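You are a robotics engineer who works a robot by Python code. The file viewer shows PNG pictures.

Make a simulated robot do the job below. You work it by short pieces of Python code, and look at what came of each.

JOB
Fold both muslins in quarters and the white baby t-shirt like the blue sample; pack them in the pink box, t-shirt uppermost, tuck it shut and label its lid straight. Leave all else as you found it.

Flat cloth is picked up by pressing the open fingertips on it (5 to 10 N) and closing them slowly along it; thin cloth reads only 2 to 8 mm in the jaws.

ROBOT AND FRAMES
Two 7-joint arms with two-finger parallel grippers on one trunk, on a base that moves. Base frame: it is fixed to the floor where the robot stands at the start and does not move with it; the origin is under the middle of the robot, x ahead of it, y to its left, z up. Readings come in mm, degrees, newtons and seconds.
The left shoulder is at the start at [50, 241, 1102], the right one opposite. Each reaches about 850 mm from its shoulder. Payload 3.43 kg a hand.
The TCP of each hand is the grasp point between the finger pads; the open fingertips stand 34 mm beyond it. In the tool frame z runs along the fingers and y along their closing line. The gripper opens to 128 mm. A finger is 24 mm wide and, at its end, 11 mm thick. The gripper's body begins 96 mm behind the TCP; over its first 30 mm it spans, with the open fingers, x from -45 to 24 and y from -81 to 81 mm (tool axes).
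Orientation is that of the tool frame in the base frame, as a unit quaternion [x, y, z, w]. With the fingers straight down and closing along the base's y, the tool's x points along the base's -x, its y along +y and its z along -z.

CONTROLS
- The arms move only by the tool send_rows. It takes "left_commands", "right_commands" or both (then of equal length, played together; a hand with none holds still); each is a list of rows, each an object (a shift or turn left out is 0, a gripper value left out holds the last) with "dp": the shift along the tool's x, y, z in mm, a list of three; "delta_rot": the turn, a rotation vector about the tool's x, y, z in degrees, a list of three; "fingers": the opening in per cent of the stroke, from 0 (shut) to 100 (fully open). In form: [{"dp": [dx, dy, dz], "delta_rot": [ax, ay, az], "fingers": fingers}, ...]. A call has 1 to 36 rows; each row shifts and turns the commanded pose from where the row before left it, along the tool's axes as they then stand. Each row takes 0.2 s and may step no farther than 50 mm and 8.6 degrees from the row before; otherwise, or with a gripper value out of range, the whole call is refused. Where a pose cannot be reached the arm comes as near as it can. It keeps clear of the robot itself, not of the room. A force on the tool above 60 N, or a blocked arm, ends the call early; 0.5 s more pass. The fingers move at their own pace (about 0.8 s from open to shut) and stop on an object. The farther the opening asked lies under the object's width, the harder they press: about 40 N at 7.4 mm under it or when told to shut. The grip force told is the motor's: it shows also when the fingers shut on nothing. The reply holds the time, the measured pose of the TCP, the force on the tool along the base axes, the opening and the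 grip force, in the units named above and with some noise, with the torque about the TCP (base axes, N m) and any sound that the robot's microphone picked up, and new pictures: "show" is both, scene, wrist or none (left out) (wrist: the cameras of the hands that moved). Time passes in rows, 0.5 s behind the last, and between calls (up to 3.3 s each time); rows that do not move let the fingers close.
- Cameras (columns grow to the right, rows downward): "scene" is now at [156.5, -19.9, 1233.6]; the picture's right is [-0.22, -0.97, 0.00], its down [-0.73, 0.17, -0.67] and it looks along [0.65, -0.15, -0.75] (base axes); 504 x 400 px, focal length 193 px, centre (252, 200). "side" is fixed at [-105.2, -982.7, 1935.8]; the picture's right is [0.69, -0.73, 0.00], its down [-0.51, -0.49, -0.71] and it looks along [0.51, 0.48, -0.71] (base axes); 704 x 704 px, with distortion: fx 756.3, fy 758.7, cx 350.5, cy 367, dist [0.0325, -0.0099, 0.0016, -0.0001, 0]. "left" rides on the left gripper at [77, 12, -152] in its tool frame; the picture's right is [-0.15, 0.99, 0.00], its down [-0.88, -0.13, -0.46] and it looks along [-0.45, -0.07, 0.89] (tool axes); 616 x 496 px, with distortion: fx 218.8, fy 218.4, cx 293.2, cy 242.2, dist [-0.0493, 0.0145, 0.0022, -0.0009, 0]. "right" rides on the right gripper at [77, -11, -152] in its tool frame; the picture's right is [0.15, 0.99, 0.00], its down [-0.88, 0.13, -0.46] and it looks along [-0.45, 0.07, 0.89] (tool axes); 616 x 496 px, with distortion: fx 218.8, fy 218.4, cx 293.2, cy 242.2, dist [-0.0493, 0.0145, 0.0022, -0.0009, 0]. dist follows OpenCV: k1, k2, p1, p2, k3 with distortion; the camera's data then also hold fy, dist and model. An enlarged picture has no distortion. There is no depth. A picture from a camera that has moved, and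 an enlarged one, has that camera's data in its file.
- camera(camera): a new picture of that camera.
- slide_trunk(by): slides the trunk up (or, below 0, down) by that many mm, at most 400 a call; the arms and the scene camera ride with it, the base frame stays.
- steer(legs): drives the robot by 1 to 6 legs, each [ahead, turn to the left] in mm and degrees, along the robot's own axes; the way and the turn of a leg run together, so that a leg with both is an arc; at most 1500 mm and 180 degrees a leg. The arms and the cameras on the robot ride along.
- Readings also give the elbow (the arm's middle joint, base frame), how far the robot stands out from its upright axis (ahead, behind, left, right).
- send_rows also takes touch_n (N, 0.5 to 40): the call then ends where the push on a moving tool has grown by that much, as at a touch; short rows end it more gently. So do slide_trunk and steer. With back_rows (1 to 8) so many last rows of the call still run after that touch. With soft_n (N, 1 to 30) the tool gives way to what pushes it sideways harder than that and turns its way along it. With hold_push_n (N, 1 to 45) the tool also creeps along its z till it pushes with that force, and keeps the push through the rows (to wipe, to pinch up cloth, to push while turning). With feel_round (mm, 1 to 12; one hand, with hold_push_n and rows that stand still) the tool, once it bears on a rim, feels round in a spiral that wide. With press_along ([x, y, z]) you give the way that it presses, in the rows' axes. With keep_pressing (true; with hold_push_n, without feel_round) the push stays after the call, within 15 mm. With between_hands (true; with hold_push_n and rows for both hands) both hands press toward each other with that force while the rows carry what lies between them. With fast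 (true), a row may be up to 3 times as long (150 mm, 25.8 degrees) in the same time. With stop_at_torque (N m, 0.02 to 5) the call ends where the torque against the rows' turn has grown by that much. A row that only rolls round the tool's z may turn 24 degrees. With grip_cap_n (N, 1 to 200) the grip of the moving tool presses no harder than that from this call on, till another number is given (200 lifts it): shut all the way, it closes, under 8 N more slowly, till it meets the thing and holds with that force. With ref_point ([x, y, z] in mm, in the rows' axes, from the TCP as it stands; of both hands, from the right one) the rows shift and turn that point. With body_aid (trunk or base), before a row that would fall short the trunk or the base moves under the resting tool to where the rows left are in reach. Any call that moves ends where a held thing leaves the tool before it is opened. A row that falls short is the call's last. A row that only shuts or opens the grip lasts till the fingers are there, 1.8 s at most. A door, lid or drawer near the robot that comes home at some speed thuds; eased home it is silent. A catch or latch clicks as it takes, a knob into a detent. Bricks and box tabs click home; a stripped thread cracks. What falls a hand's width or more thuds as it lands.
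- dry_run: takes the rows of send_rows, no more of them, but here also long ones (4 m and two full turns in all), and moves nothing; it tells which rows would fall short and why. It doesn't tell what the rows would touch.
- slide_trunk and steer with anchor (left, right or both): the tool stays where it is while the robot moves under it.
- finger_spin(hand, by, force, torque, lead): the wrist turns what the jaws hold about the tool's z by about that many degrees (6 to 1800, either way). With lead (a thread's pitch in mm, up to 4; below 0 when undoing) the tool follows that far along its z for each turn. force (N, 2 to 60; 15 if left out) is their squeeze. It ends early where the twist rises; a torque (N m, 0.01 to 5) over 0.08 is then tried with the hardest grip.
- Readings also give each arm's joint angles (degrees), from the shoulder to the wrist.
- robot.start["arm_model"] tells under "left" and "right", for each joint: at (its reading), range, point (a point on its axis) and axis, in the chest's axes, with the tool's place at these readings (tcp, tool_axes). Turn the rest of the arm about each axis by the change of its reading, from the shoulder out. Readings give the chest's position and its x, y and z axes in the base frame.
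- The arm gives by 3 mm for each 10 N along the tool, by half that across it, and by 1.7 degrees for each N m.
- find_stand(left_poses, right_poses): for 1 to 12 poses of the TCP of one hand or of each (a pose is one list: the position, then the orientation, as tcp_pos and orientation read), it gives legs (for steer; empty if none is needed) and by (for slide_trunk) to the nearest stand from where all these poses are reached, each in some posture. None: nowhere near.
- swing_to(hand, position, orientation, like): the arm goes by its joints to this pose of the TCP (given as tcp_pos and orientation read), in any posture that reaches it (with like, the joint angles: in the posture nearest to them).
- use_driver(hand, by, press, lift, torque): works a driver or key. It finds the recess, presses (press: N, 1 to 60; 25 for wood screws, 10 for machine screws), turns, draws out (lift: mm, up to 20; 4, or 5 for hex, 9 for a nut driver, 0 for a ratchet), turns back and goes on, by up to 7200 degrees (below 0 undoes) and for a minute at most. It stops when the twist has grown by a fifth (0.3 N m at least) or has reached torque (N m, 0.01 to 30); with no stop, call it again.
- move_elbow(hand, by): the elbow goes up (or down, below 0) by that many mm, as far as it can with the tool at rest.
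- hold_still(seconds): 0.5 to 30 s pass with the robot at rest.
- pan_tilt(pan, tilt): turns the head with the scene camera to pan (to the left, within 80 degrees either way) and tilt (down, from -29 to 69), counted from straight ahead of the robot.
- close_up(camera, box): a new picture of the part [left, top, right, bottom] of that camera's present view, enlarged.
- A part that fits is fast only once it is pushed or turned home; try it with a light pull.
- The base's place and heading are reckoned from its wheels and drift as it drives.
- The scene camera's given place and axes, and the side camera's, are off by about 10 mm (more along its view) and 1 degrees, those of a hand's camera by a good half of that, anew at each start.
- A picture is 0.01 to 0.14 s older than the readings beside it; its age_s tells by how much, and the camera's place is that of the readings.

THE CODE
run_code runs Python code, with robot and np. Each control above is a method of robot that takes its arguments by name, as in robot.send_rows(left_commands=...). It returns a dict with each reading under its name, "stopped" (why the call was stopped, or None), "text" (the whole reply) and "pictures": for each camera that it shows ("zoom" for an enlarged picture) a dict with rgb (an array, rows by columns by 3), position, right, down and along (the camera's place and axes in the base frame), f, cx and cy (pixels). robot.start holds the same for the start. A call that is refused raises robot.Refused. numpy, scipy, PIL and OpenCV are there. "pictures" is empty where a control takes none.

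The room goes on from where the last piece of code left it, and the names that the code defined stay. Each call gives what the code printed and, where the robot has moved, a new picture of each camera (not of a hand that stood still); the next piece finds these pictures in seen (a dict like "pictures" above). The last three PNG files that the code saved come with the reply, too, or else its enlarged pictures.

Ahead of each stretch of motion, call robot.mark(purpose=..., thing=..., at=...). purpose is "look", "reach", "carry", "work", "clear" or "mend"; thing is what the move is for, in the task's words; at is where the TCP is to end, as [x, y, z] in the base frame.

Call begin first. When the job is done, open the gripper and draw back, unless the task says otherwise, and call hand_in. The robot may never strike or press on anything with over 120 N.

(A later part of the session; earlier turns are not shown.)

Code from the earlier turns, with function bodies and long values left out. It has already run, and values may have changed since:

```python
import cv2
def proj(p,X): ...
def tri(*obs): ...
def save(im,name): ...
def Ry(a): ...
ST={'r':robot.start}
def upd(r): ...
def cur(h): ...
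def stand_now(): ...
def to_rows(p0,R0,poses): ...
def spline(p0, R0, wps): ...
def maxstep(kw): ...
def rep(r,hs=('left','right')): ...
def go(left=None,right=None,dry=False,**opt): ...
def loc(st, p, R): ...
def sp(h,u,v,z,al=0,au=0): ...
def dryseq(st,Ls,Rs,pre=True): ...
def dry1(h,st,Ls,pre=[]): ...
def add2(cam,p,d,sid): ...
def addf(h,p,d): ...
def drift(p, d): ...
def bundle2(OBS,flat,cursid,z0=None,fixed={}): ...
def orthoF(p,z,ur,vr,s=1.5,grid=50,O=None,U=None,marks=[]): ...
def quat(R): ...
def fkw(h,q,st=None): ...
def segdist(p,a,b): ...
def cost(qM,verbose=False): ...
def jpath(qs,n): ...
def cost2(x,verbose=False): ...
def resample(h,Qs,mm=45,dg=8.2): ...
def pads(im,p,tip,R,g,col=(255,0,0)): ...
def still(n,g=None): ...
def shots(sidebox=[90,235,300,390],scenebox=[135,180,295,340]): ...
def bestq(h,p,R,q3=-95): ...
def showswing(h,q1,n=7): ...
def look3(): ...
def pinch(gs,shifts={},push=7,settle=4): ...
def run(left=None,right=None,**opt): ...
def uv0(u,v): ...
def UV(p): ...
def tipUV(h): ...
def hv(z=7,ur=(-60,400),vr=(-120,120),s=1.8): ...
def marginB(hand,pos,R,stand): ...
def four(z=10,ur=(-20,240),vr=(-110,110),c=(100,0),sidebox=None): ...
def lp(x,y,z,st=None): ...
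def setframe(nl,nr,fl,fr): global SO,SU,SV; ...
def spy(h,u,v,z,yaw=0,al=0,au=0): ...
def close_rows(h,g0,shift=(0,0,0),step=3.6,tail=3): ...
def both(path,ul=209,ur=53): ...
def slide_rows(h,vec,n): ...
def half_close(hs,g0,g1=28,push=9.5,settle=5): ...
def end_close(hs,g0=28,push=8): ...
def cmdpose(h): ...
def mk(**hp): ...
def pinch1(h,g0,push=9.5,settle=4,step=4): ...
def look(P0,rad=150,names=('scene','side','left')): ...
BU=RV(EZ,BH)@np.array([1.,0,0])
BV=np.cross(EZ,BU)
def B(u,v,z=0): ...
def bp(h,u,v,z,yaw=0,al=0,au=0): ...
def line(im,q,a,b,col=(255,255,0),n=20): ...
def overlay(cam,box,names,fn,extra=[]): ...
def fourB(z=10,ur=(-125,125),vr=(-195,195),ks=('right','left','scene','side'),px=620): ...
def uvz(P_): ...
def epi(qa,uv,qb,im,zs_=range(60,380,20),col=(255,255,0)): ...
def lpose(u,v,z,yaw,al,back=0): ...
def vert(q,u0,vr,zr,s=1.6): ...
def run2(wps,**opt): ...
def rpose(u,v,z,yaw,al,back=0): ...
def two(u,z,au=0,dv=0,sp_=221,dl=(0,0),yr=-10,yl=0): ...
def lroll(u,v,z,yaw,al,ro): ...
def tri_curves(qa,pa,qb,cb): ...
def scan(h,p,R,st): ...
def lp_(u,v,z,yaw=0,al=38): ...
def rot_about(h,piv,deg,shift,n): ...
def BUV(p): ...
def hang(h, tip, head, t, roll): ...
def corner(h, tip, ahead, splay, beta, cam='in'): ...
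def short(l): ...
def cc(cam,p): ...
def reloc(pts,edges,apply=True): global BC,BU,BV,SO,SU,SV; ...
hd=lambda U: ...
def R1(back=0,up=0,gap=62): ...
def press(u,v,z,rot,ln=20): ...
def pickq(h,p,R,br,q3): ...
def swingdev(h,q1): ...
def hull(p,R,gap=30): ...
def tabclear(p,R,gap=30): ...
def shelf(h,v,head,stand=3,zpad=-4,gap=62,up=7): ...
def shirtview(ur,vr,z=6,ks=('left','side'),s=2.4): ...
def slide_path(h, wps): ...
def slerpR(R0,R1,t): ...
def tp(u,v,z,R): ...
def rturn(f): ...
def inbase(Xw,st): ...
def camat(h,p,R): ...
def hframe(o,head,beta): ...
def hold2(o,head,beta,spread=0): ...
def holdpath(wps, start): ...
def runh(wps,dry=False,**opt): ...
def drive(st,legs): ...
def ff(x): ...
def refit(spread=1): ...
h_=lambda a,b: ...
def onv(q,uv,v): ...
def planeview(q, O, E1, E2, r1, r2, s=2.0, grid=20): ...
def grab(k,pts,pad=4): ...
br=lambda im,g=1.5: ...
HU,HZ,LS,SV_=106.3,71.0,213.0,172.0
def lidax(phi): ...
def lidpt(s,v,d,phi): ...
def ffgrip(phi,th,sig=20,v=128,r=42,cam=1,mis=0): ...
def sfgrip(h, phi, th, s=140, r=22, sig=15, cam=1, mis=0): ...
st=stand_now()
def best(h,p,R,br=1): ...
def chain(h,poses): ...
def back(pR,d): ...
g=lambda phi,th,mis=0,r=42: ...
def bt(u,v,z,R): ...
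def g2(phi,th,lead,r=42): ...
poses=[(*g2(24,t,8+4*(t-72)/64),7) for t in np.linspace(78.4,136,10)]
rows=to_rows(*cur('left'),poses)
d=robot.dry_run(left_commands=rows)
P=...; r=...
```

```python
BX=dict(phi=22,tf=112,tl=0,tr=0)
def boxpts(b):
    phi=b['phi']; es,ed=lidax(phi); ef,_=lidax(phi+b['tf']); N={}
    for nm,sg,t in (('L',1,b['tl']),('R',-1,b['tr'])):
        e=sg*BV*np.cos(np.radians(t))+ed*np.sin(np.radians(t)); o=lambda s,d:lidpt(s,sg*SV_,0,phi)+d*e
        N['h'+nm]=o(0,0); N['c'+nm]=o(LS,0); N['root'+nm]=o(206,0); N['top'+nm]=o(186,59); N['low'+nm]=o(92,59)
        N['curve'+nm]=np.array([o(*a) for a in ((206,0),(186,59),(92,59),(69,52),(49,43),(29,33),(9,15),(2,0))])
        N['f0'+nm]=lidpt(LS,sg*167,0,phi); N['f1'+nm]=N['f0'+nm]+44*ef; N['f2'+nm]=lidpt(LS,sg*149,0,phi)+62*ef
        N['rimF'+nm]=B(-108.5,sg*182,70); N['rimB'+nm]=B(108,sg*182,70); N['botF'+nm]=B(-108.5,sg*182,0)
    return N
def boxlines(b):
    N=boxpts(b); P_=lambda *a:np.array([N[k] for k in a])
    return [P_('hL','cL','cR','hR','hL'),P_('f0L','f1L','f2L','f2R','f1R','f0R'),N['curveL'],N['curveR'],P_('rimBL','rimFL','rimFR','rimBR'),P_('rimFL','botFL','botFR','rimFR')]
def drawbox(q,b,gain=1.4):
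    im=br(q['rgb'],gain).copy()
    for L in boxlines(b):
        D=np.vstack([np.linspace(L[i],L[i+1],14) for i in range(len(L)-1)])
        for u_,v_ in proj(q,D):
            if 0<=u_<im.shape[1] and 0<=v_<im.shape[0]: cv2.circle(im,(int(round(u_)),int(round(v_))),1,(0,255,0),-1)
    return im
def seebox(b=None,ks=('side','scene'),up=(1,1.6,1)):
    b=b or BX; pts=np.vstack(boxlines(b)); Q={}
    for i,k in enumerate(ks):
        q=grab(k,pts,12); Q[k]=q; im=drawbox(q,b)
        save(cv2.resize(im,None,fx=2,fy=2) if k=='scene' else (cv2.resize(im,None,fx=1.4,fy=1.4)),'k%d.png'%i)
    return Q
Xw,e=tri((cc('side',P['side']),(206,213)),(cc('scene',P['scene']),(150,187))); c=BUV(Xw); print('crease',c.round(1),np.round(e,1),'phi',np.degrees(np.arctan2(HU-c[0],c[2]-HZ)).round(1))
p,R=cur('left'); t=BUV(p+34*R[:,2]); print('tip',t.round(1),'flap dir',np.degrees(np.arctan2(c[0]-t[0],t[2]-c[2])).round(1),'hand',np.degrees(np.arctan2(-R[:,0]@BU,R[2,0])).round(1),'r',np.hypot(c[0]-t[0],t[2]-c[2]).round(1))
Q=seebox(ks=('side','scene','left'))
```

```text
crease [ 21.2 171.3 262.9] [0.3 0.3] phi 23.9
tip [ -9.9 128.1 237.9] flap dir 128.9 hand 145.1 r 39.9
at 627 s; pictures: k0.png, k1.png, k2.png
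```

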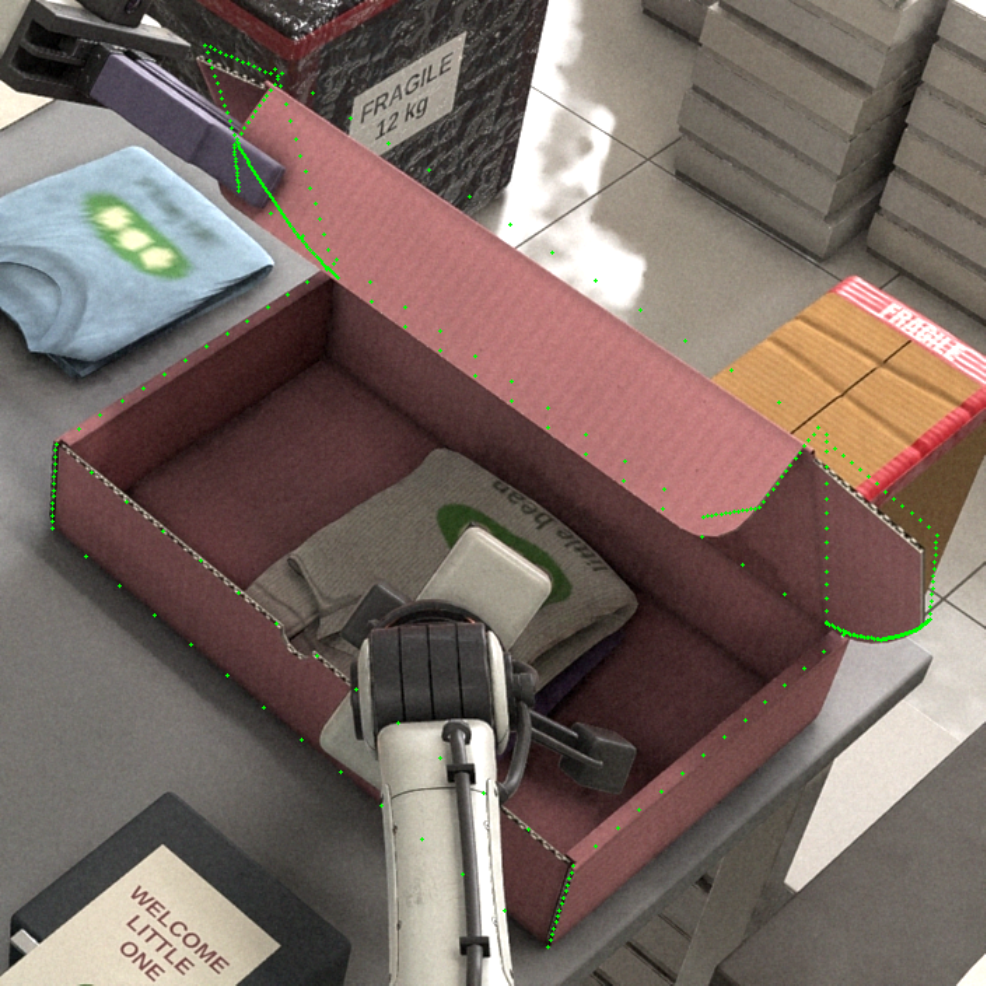

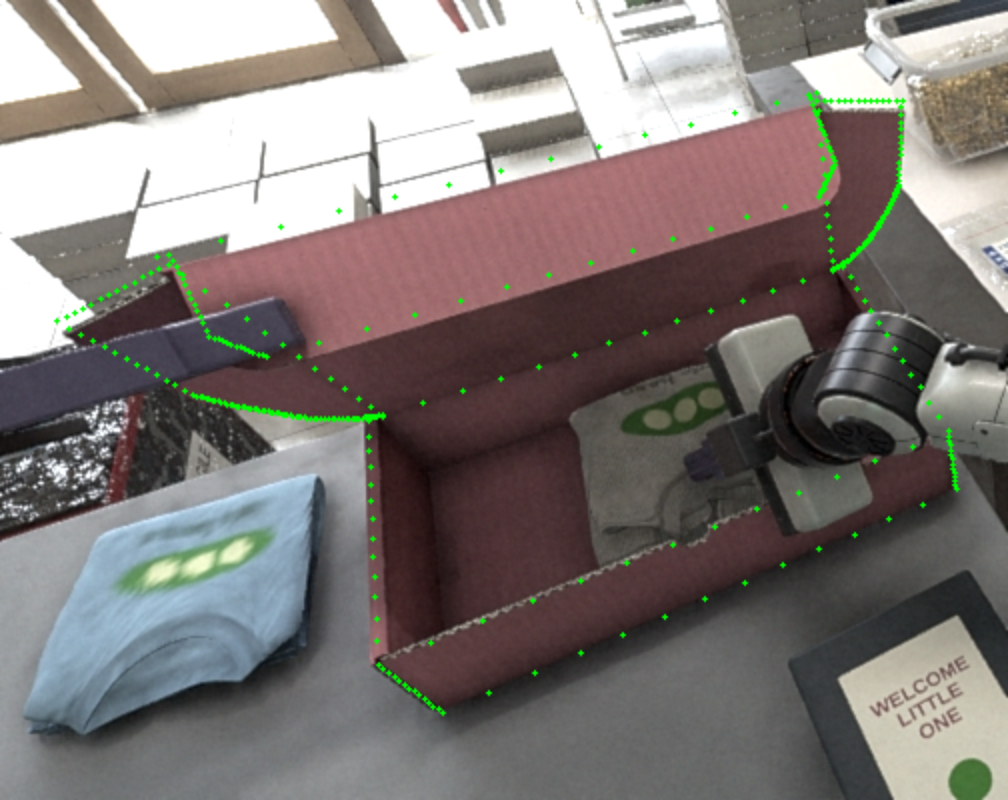

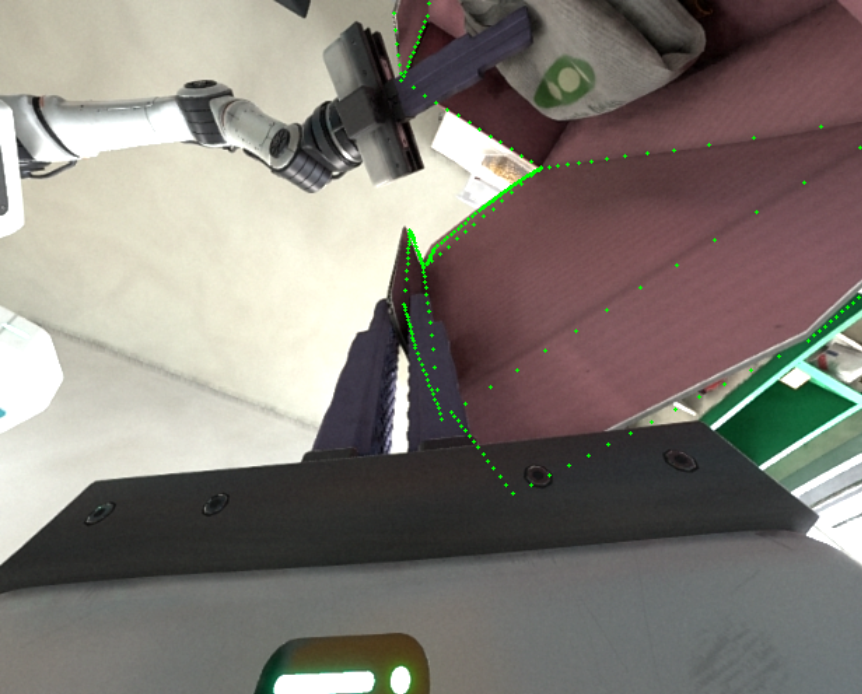

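```python
BX.update(phi=24,tf=105); print(BX)
Q=seebox(BX,ks=('side','scene','left'))
for h in ('left','right'):
    p,R=cur(h); print(h,BUV(p+34*R[:,2]),[np.round([a@BU,a@BV,a[2]],2) for a in R.T])
print(ST['r']['text'])
```

```text
{'phi': 24, 'tf': 105, 'tl': 0, 'tr': 0}
left [ -9.9 128.1 237.9] [array([-0.6, -0. , -0.8]), array([ 0.8, -0. , -0.6]), array([-0., -1.,  0.])]
right [ -7.9 -17.5  26.2] [array([ 0.3, -0.9, -0.3]), array([-0.7, -0. , -0.7]), array([ 0.6,  0.4, -0.7])]
t: 626.7
left_tcp_pos: [734.7, -382.0, 1037.2]
left_orientation: [-0.361, -0.606, 0.646, -0.292]
left_wrist_force: [1.0, -1.3, -0.5]
left_torque: [-0.69, -0.07, -0.38]
left_finger_gap: 8.3
left_grasp_force: 4.7
left_joint angles: [85.9, 58.4, -118.7, 56.5, -157.9, -81.5, -83.1]
left_elbow: [499.0, -91.0, 1170.0]
right_tcp_pos: [694.9, -572.5, 848.5]
right_orientation: [0.667, -0.625, 0.133, -0.384]
right_wrist_force: [0.6, -0.3, 4.5]
right_still pressing with: 5
right_torque: [0.08, -0.08, 0.28]
right_finger_gap: 0.0
right_grasp_force: 27.5
right_joint angles: [56.3, 7.4, -74.1, 71.8, 43.5, -42.0, -50.3]
right_elbow: [295.0, -826.0, 1024.0]
left joints allow a turn about the tool's z of: [90.0, -260.0]
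trunk travel left (down, up): [-363.0, 38.0]
robot x, y, heading: [101.0, -468.5, -21.9]
stands out: [620.0, 280.0, 590.0, 330.0]
chest position: [103.1, -467.1, 1192.0]
chest axes: [[0.928, -0.3725, 0.0009], [0.3725, 0.928, 0.0001], [-0.0009, 0.0002, 1.0]]
head pan, tilt: [-13.0, 48.2]
stops so far: 1
stopped in row 7 (left hand): the held thing left the tool; the commanded pose is now the measured one
at 627 s; pictures: k0.png, k1.png, k2.png
```

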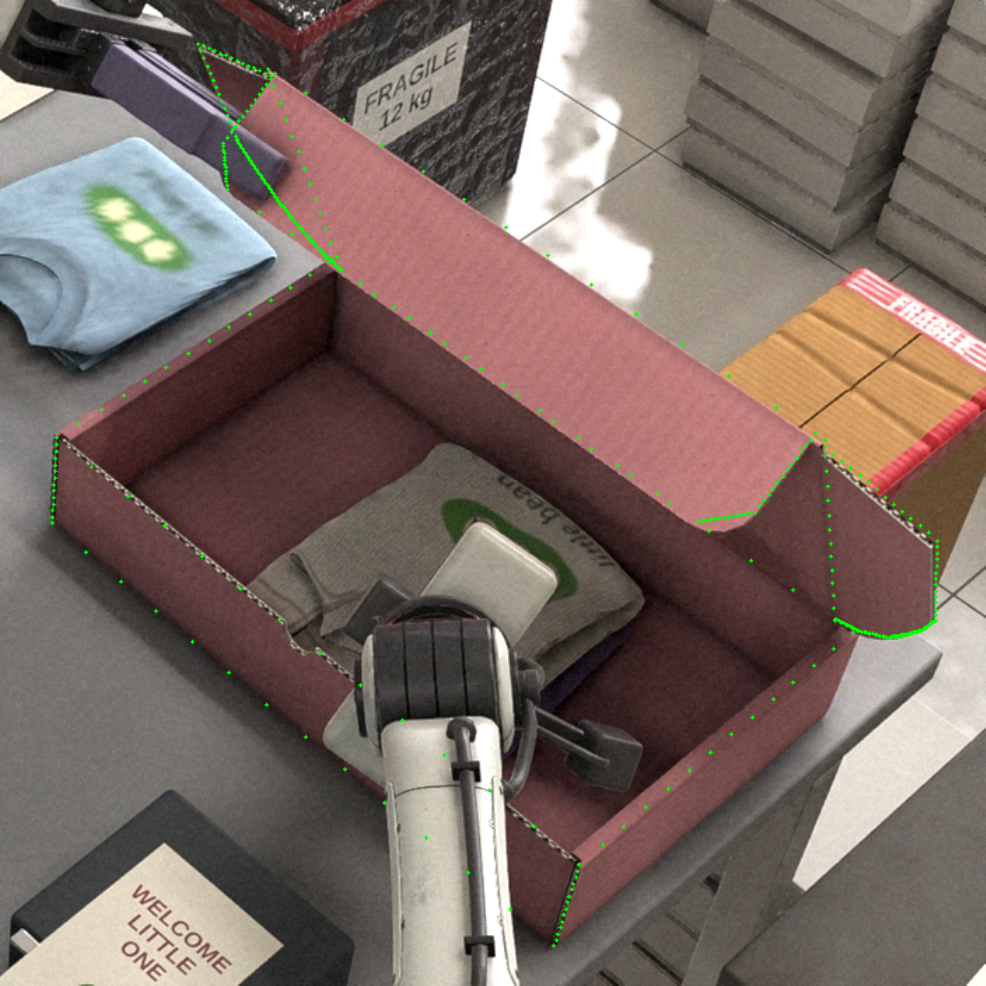

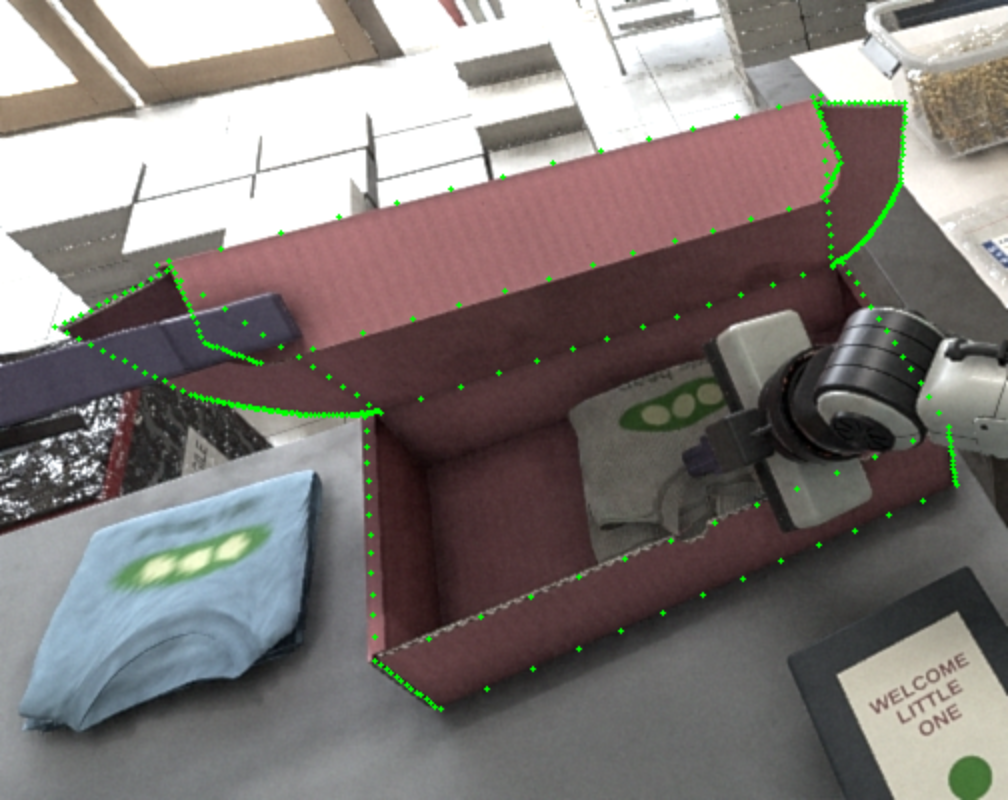

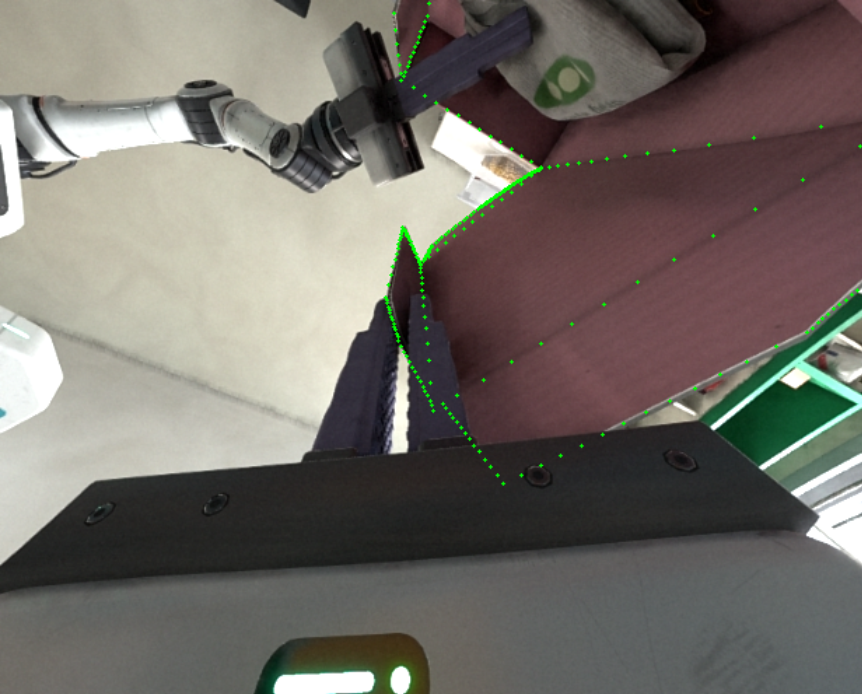

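```python
W=[(3,*g2(24,123,11.5),None),(3,*g2(24,136,12),None)]
robot.mark(purpose='work',thing='front flap of the pink box lid',at=W[-1][1].tolist())
r=run(left=W)
BX.update(tf=132)
Q=seebox(BX,ks=('side','scene','left'))
```

```text
t 628.2 stopped: None
  left tcp [ 748.3 -383.5 1026.3] tip [ 744.7 -417.3 1026.5] F [-0.5 -1.2 -0.2] gap 8.7 grip 6.4 q [  82.   54. -118.   49. -157.  -84. -110.] elb [ 508. -109. 1159.]
  | left joints allow a turn about the tool's z of: [60.0, -290.0]
  | stops so far: 1
at 628 s; pictures: scene, left, side, k0.png, k1.png, k2.png
```

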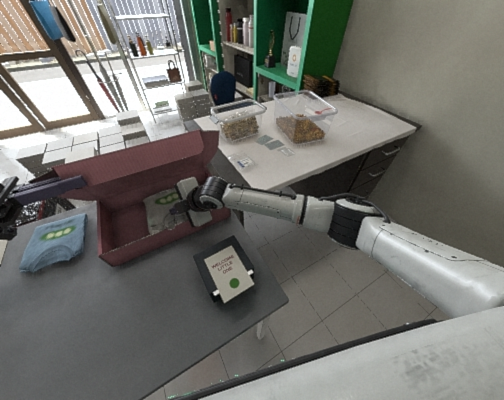

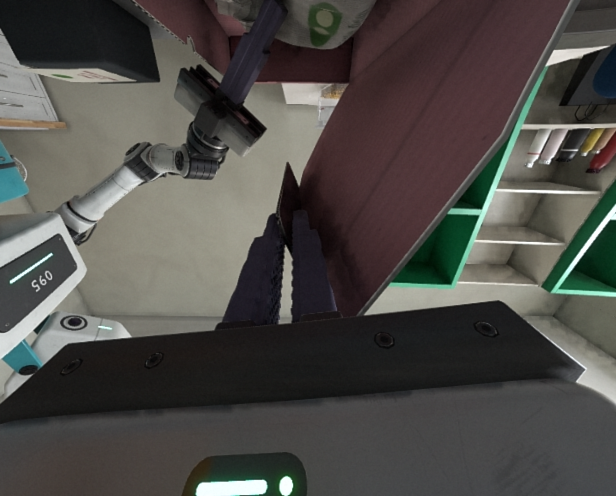

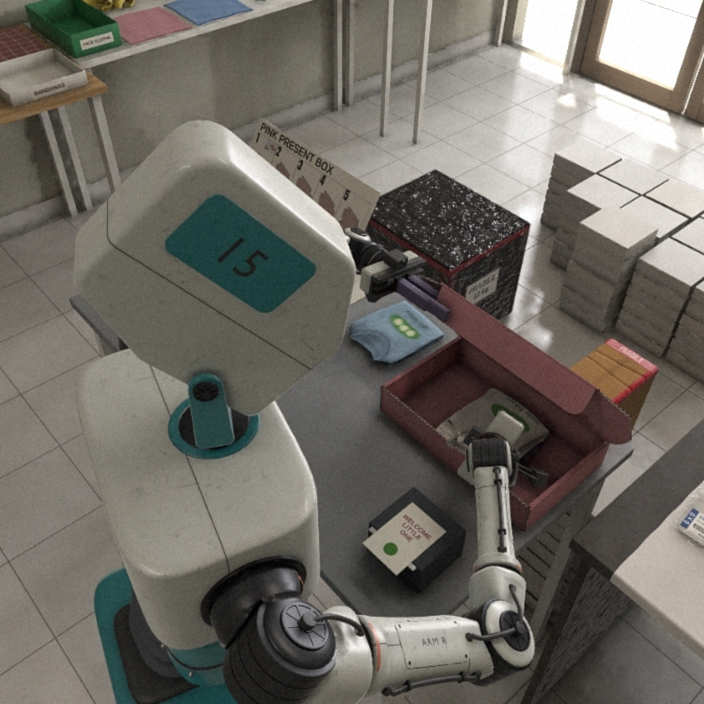

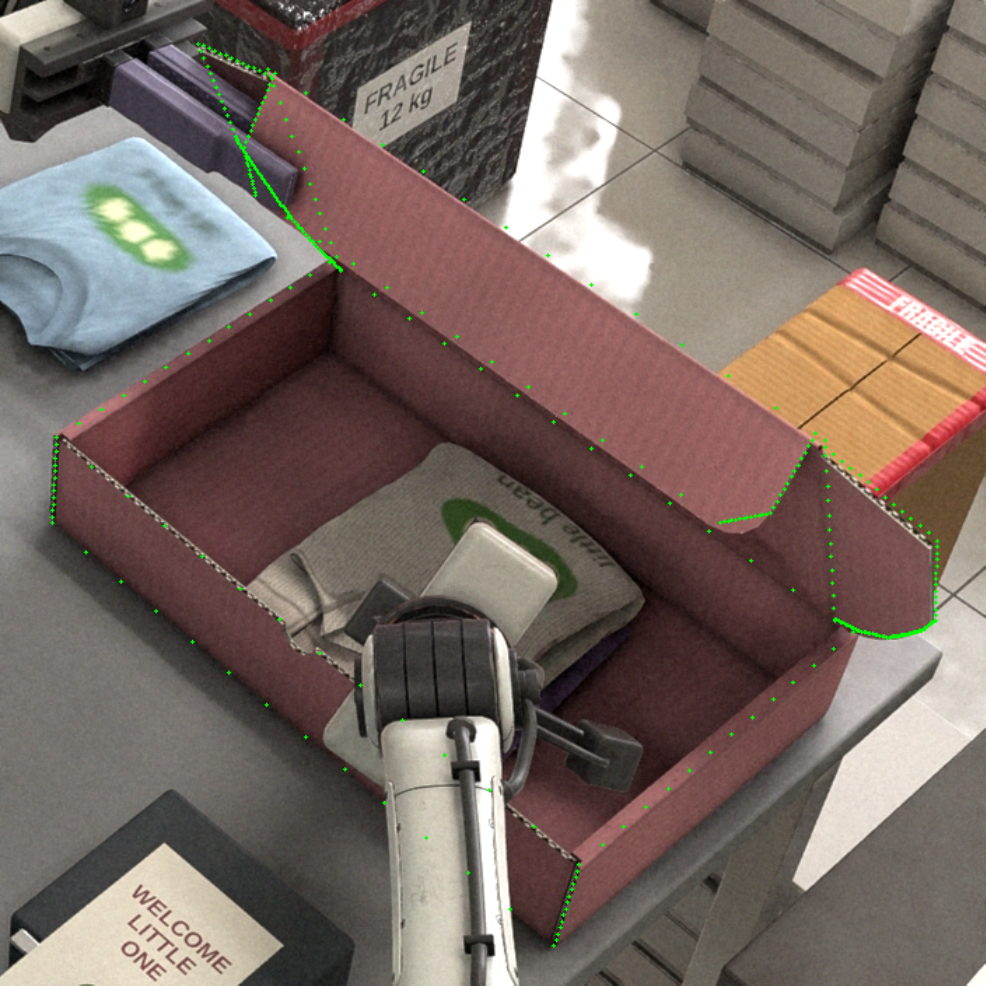

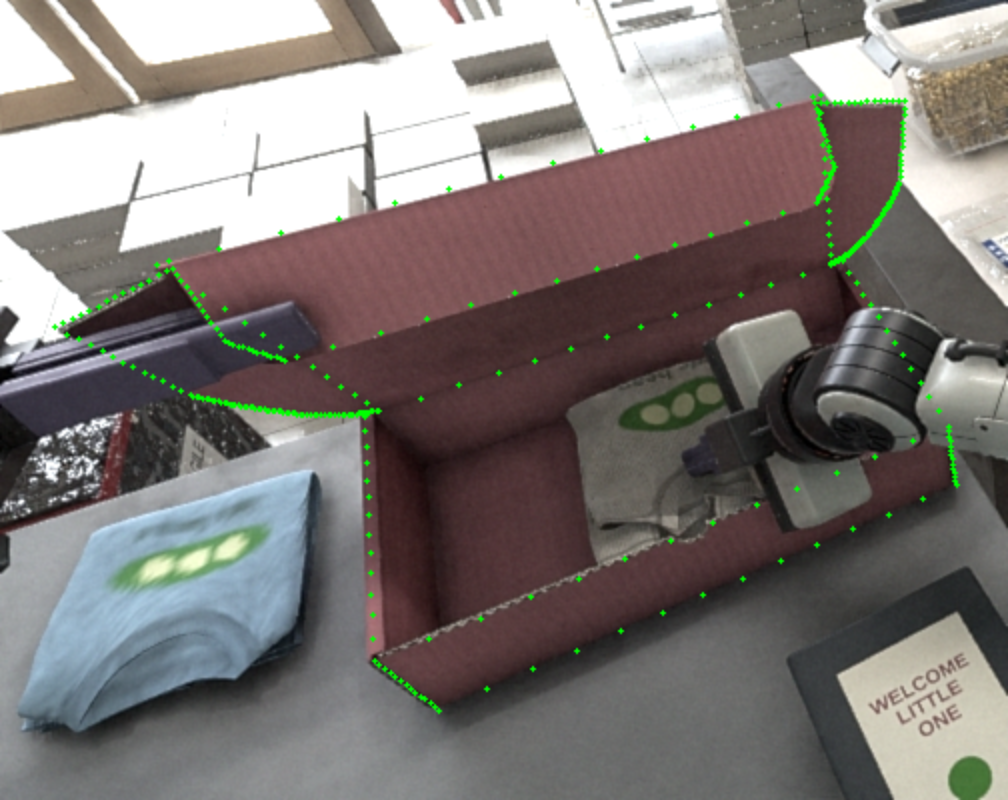

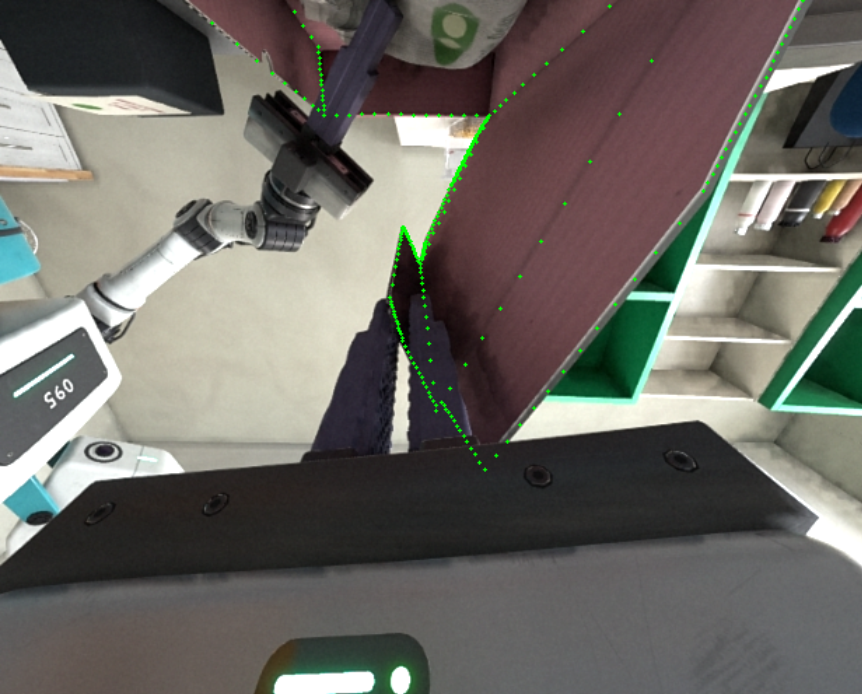

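```python
print(SV_, st)
a=g2(24,108,0)
for mis in (0,15,30,45):
  for sig in (15,25):
    print(mis,sig,[best('left',*sfgrip('left',24,0,sig=sig,cam=1,mis=mis)), best('left',*back(sfgrip('left',24,0,sig=sig,cam=1,mis=mis),45))])
for th in (0,30,60,90,115):
    print(th,[best('left',*sfgrip('left',24,th,sig=15,cam=1,mis=m)) for m in (45,20,0,-15)])
print(chain('left',[a,back(a,60),back(a,110)]))
```

```text
172.0 (101.0, -468.5, -21.9, 1191.8)
0 15 ['m23 [60, 49, -45, 31, 138, -91, 60]', 'm13 [68, 48, -49, 15, 137, -101, 54]']
0 25 ['m34 [54, 56, -39, 51, 129, -80, 71]', 'm30 [58, 60, -44, 47, 134, -85, 68]']
15 15 ['m39 [29, 47, -3, 61, 122, -75, 75]', 'm36 [26, 52, -1, 59, 127, -79, 73]']
15 25 ['m46 [27, 54, -7, 72, 118, -67, 85]', 'm40 [22, 59, -2, 72, 123, -69, 84]']
30 15 ['m29 [11, 51, -1, 79, 135, -49, 76]', 'm17 [81, 81, -115, 81, -147, -50, 27]']
30 25 ['m43 [9, 57, 0, 88, 121, -43, 93]', 'm10 [-5, 74, -2, 91, 154, -36, 73]']
45 15 ['m46 [66, 79, -100, 93, -115, -37, -3]', 'm45 [64, 85, -102, 97, -118, -41, -1]']
45 25 ['m43 [-3, 59, -1, 101, 117, -17, 104]', 'm-99 [127, 37, 156, 106, -70, -78, -4]']
0 ['m46 [66, 79, -100, 93, -115, -37, -3]', 'm37 [22, 49, -2, 67, 126, -67, 76]', 'm23 [60, 49, -45, 31, 138, -91, 60]', 'far']
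30 ['m33 [-8, 31, -1, 110, -56, -12, -101]', 'm45 [10, 74, -38, 99, -118, -27, -9]', 'm25 [8, 53, -2, 82, 139, -47, 73]', 'm40 [26, 47, 0, 64, 122, -74, 76]']
60 ['m36 [7, 24, -27, 108, -68, -61, -93]', 'm31 [-8, 28, -5, 112, -61, -20, -99]', 'm37 [-9, 50, -5, 106, -117, -9, -28]', 'm47 [44, 79, -78, 97, -116, -35, -6]']
90 ['m26 [24, 3, -29, 86, -77, -88, -89]', 'm39 [12, 23, -33, 105, -68, -70, -92]', 'm32 [-2, 29, -18, 112, -66, -41, -94]', 'm32 [-8, 27, -2, 112, -56, -13, -105]']
115 ['m10 [45, -12, -17, 53, -82, -104, -75]', 'm25 [26, 2, -30, 84, -77, -89, -88]', 'm36 [17, 20, -37, 100, -68, -78, -91]', 'm35 [7, 27, -30, 108, -67, -59, -92]']
every row is in reach
at 628 s; pictures: scene, side
```

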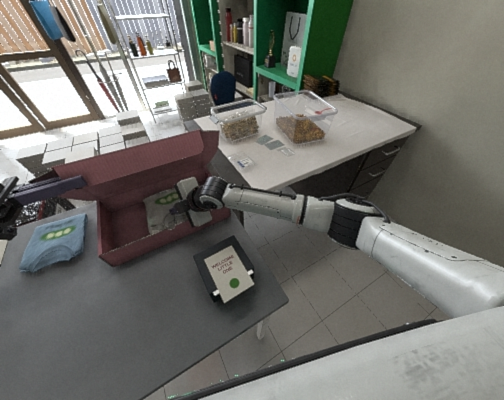

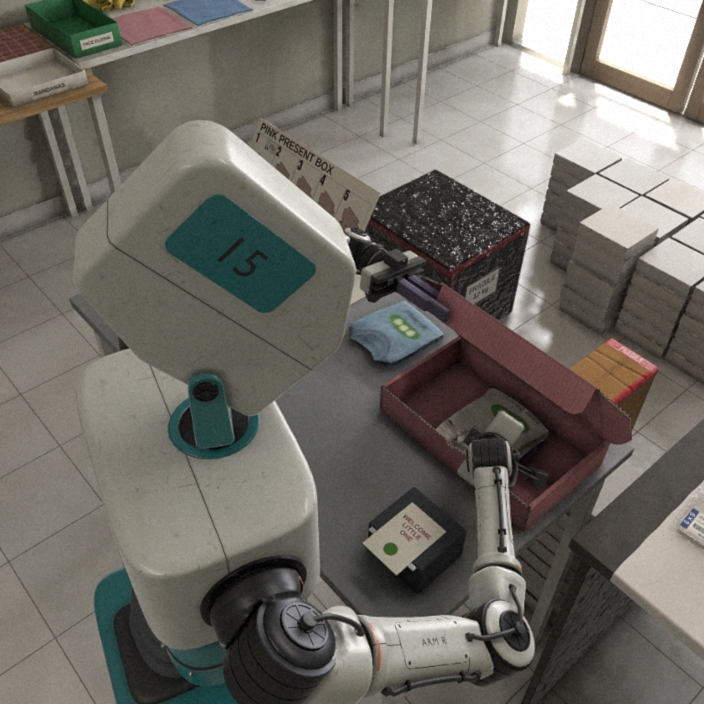

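```python
a=g2(24,108,0); b=back(a,62)
W=[(3,*g2(24,120,5),12),(2,*a,22),(3,*b,22)]
robot.mark(purpose='clear',thing='front flap of the pink box lid',at=b[0].tolist())
r=run(left=W)
BX.update(tf=100)
Q=seebox(BX,ks=('side','scene','left'))
```

```text
t 630.4 stopped: None
  left tcp [ 740.3 -320.5 1036.3] tip [ 736.8 -354.3 1036.1] F [ 1.8 -3.3 -2.4] gap 21.6 grip 0.1 q [  85.   59. -123.   46. -156.  -92.  -70.] elb [ 496.  -87. 1169.]
  | left joints allow a turn about the tool's z of: [100.0, -240.0]
  | stops so far: 1
at 630 s; pictures: scene, left, side, k0.png, k1.png, k2.png
```

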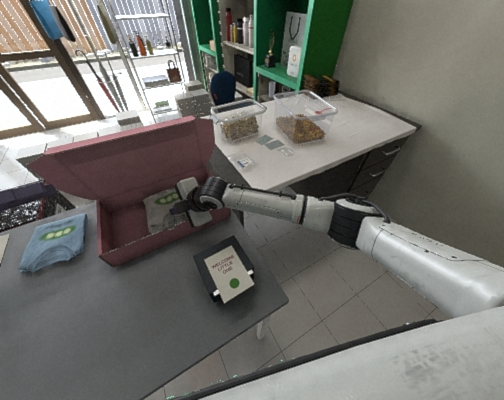

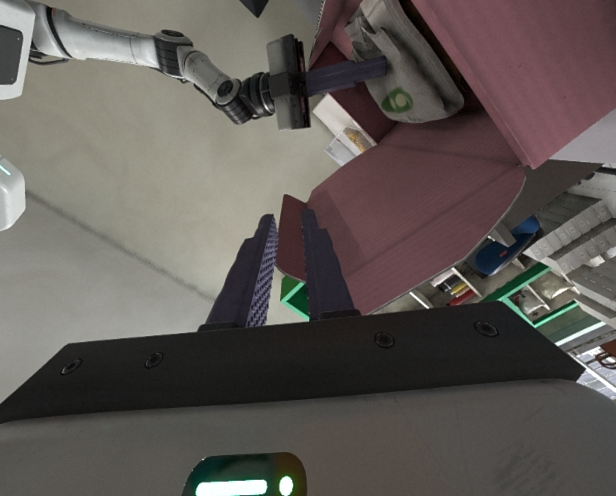

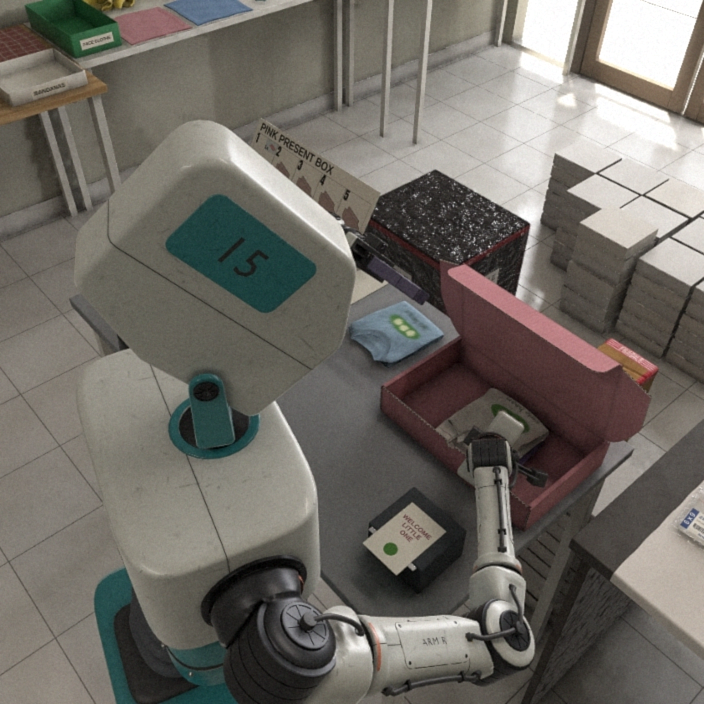

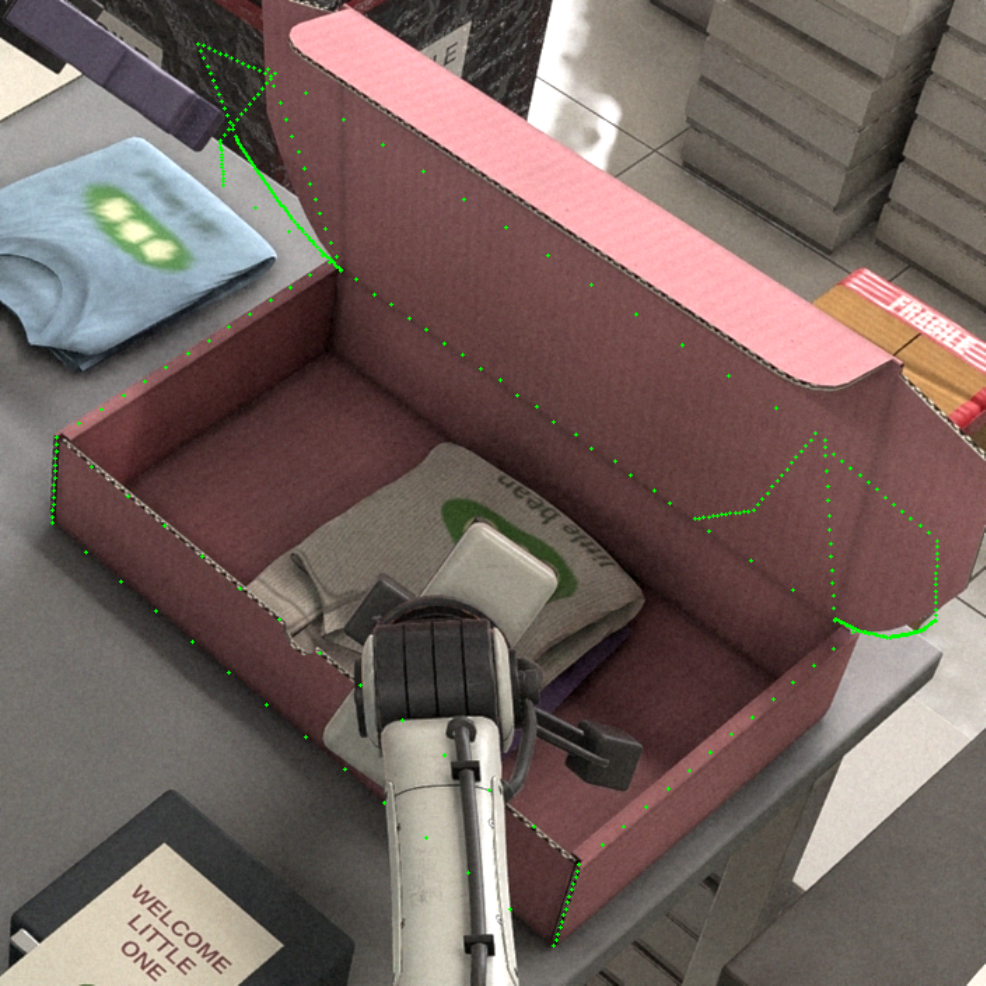

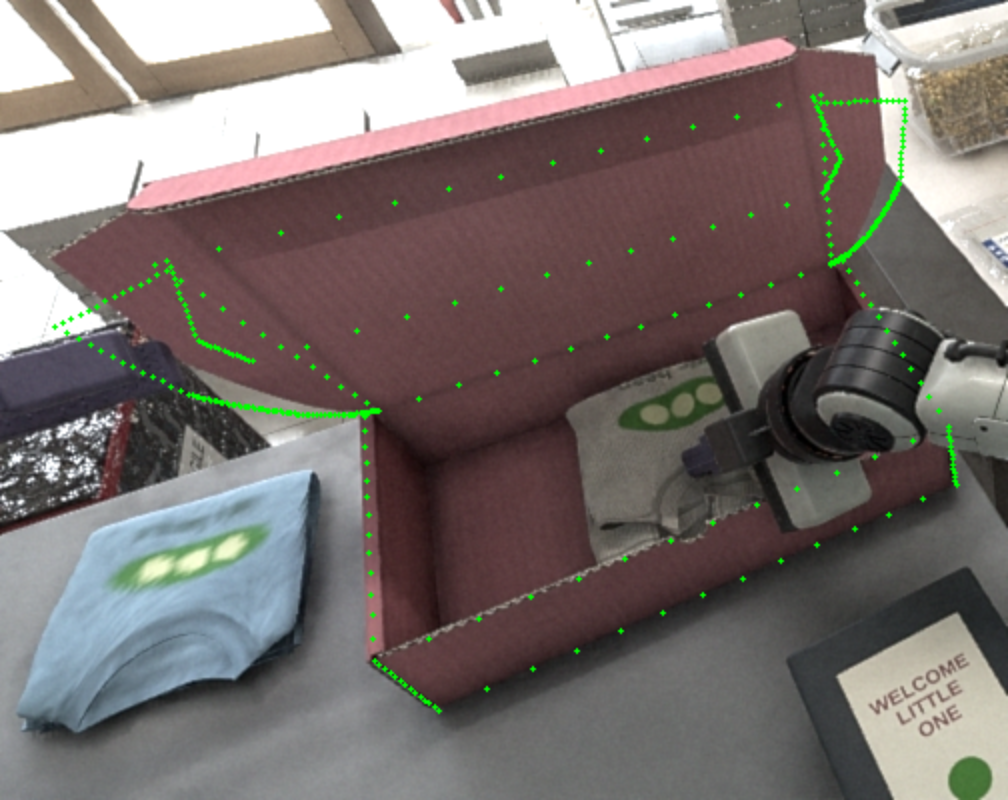

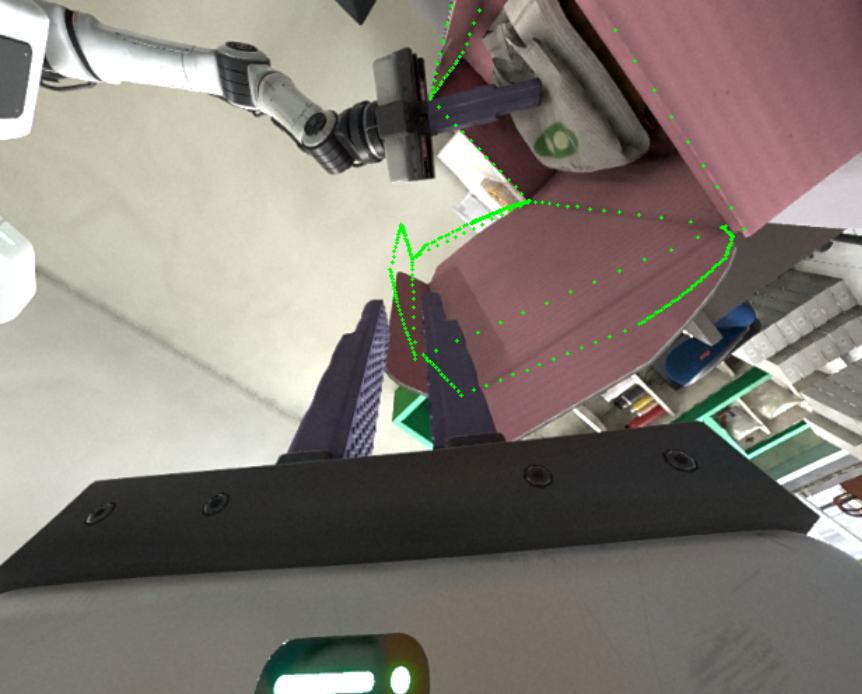

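```python
for phi in (2,0,-2,-4):
  for tf in (65,72,80):
    b=dict(BX,phi=phi,tf=tf); N=boxpts(b)
    print(phi,tf,'side',(proj(Q['side'],[N['cR'],N['f2R'],N['f2L']])*1.4).round().tolist(),'scene',(proj(Q['scene'],[N['cR'],N['topR'],N['f2R'],N['topL'],N['f2L']])*2).round().tolist())
BX.update(phi=0,tf=72)
Q=seebox(BX,ks=('side','scene','left'))
```

```text
2 65 side [[939.0, 329.0], [834.0, 321.0], [339.0, 5.0]] scene [[774.0, 16.0], [864.0, 36.0], [756.0, 20.0], [51.0, 228.0], [149.0, 154.0]]
2 72 side [[939.0, 329.0], [827.0, 335.0], [334.0, 19.0]] scene [[774.0, 16.0], [864.0, 36.0], [760.0, 34.0], [51.0, 228.0], [160.0, 169.0]]
2 80 side [[939.0, 329.0], [820.0, 350.0], [330.0, 34.0]] scene [[774.0, 16.0], [864.0, 36.0], [765.0, 49.0], [51.0, 228.0], [173.0, 186.0]]
0 65 side [[949.0, 321.0], [847.0, 309.0], [351.0, -5.0]] scene [[771.0, 12.0], [860.0, 33.0], [751.0, 11.0], [53.0, 222.0], [148.0, 142.0]]
0 72 side [[949.0, 321.0], [839.0, 323.0], [346.0, 9.0]] scene [[771.0, 12.0], [860.0, 33.0], [755.0, 25.0], [53.0, 222.0], [158.0, 157.0]]
0 80 side [[949.0, 321.0], [832.0, 339.0], [341.0, 24.0]] scene [[771.0, 12.0], [860.0, 33.0], [760.0, 40.0], [53.0, 222.0], [171.0, 174.0]]
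-2 65 side [[958.0, 314.0], [859.0, 297.0], [363.0, -14.0]] scene [[767.0, 8.0], [857.0, 29.0], [746.0, 3.0], [55.0, 216.0], [147.0, 130.0]]
-2 72 side [[958.0, 314.0], [851.0, 312.0], [357.0, -1.0]] scene [[767.0, 8.0], [857.0, 29.0], [751.0, 17.0], [55.0, 216.0], [157.0, 146.0]]
-2 80 side [[958.0, 314.0], [843.0, 328.0], [352.0, 14.0]] scene [[767.0, 8.0], [857.0, 29.0], [755.0, 32.0], [55.0, 216.0], [169.0, 163.0]]
-4 65 side [[967.0, 307.0], [871.0, 286.0], [375.0, -23.0]] scene [[764.0, 4.0], [854.0, 26.0], [742.0, -5.0], [58.0, 210.0], [146.0, 120.0]]
-4 72 side [[967.0, 307.0], [863.0, 301.0], [369.0, -10.0]] scene [[764.0, 4.0], [854.0, 26.0], [746.0, 9.0], [58.0, 210.0], [156.0, 135.0]]
-4 80 side [[967.0, 307.0], [855.0, 317.0], [363.0, 5.0]] scene [[764.0, 4.0], [854.0, 26.0], [751.0, 24.0], [58.0, 210.0], [169.0, 152.0]]
at 630 s; pictures: k0.png, k1.png, k2.png
```

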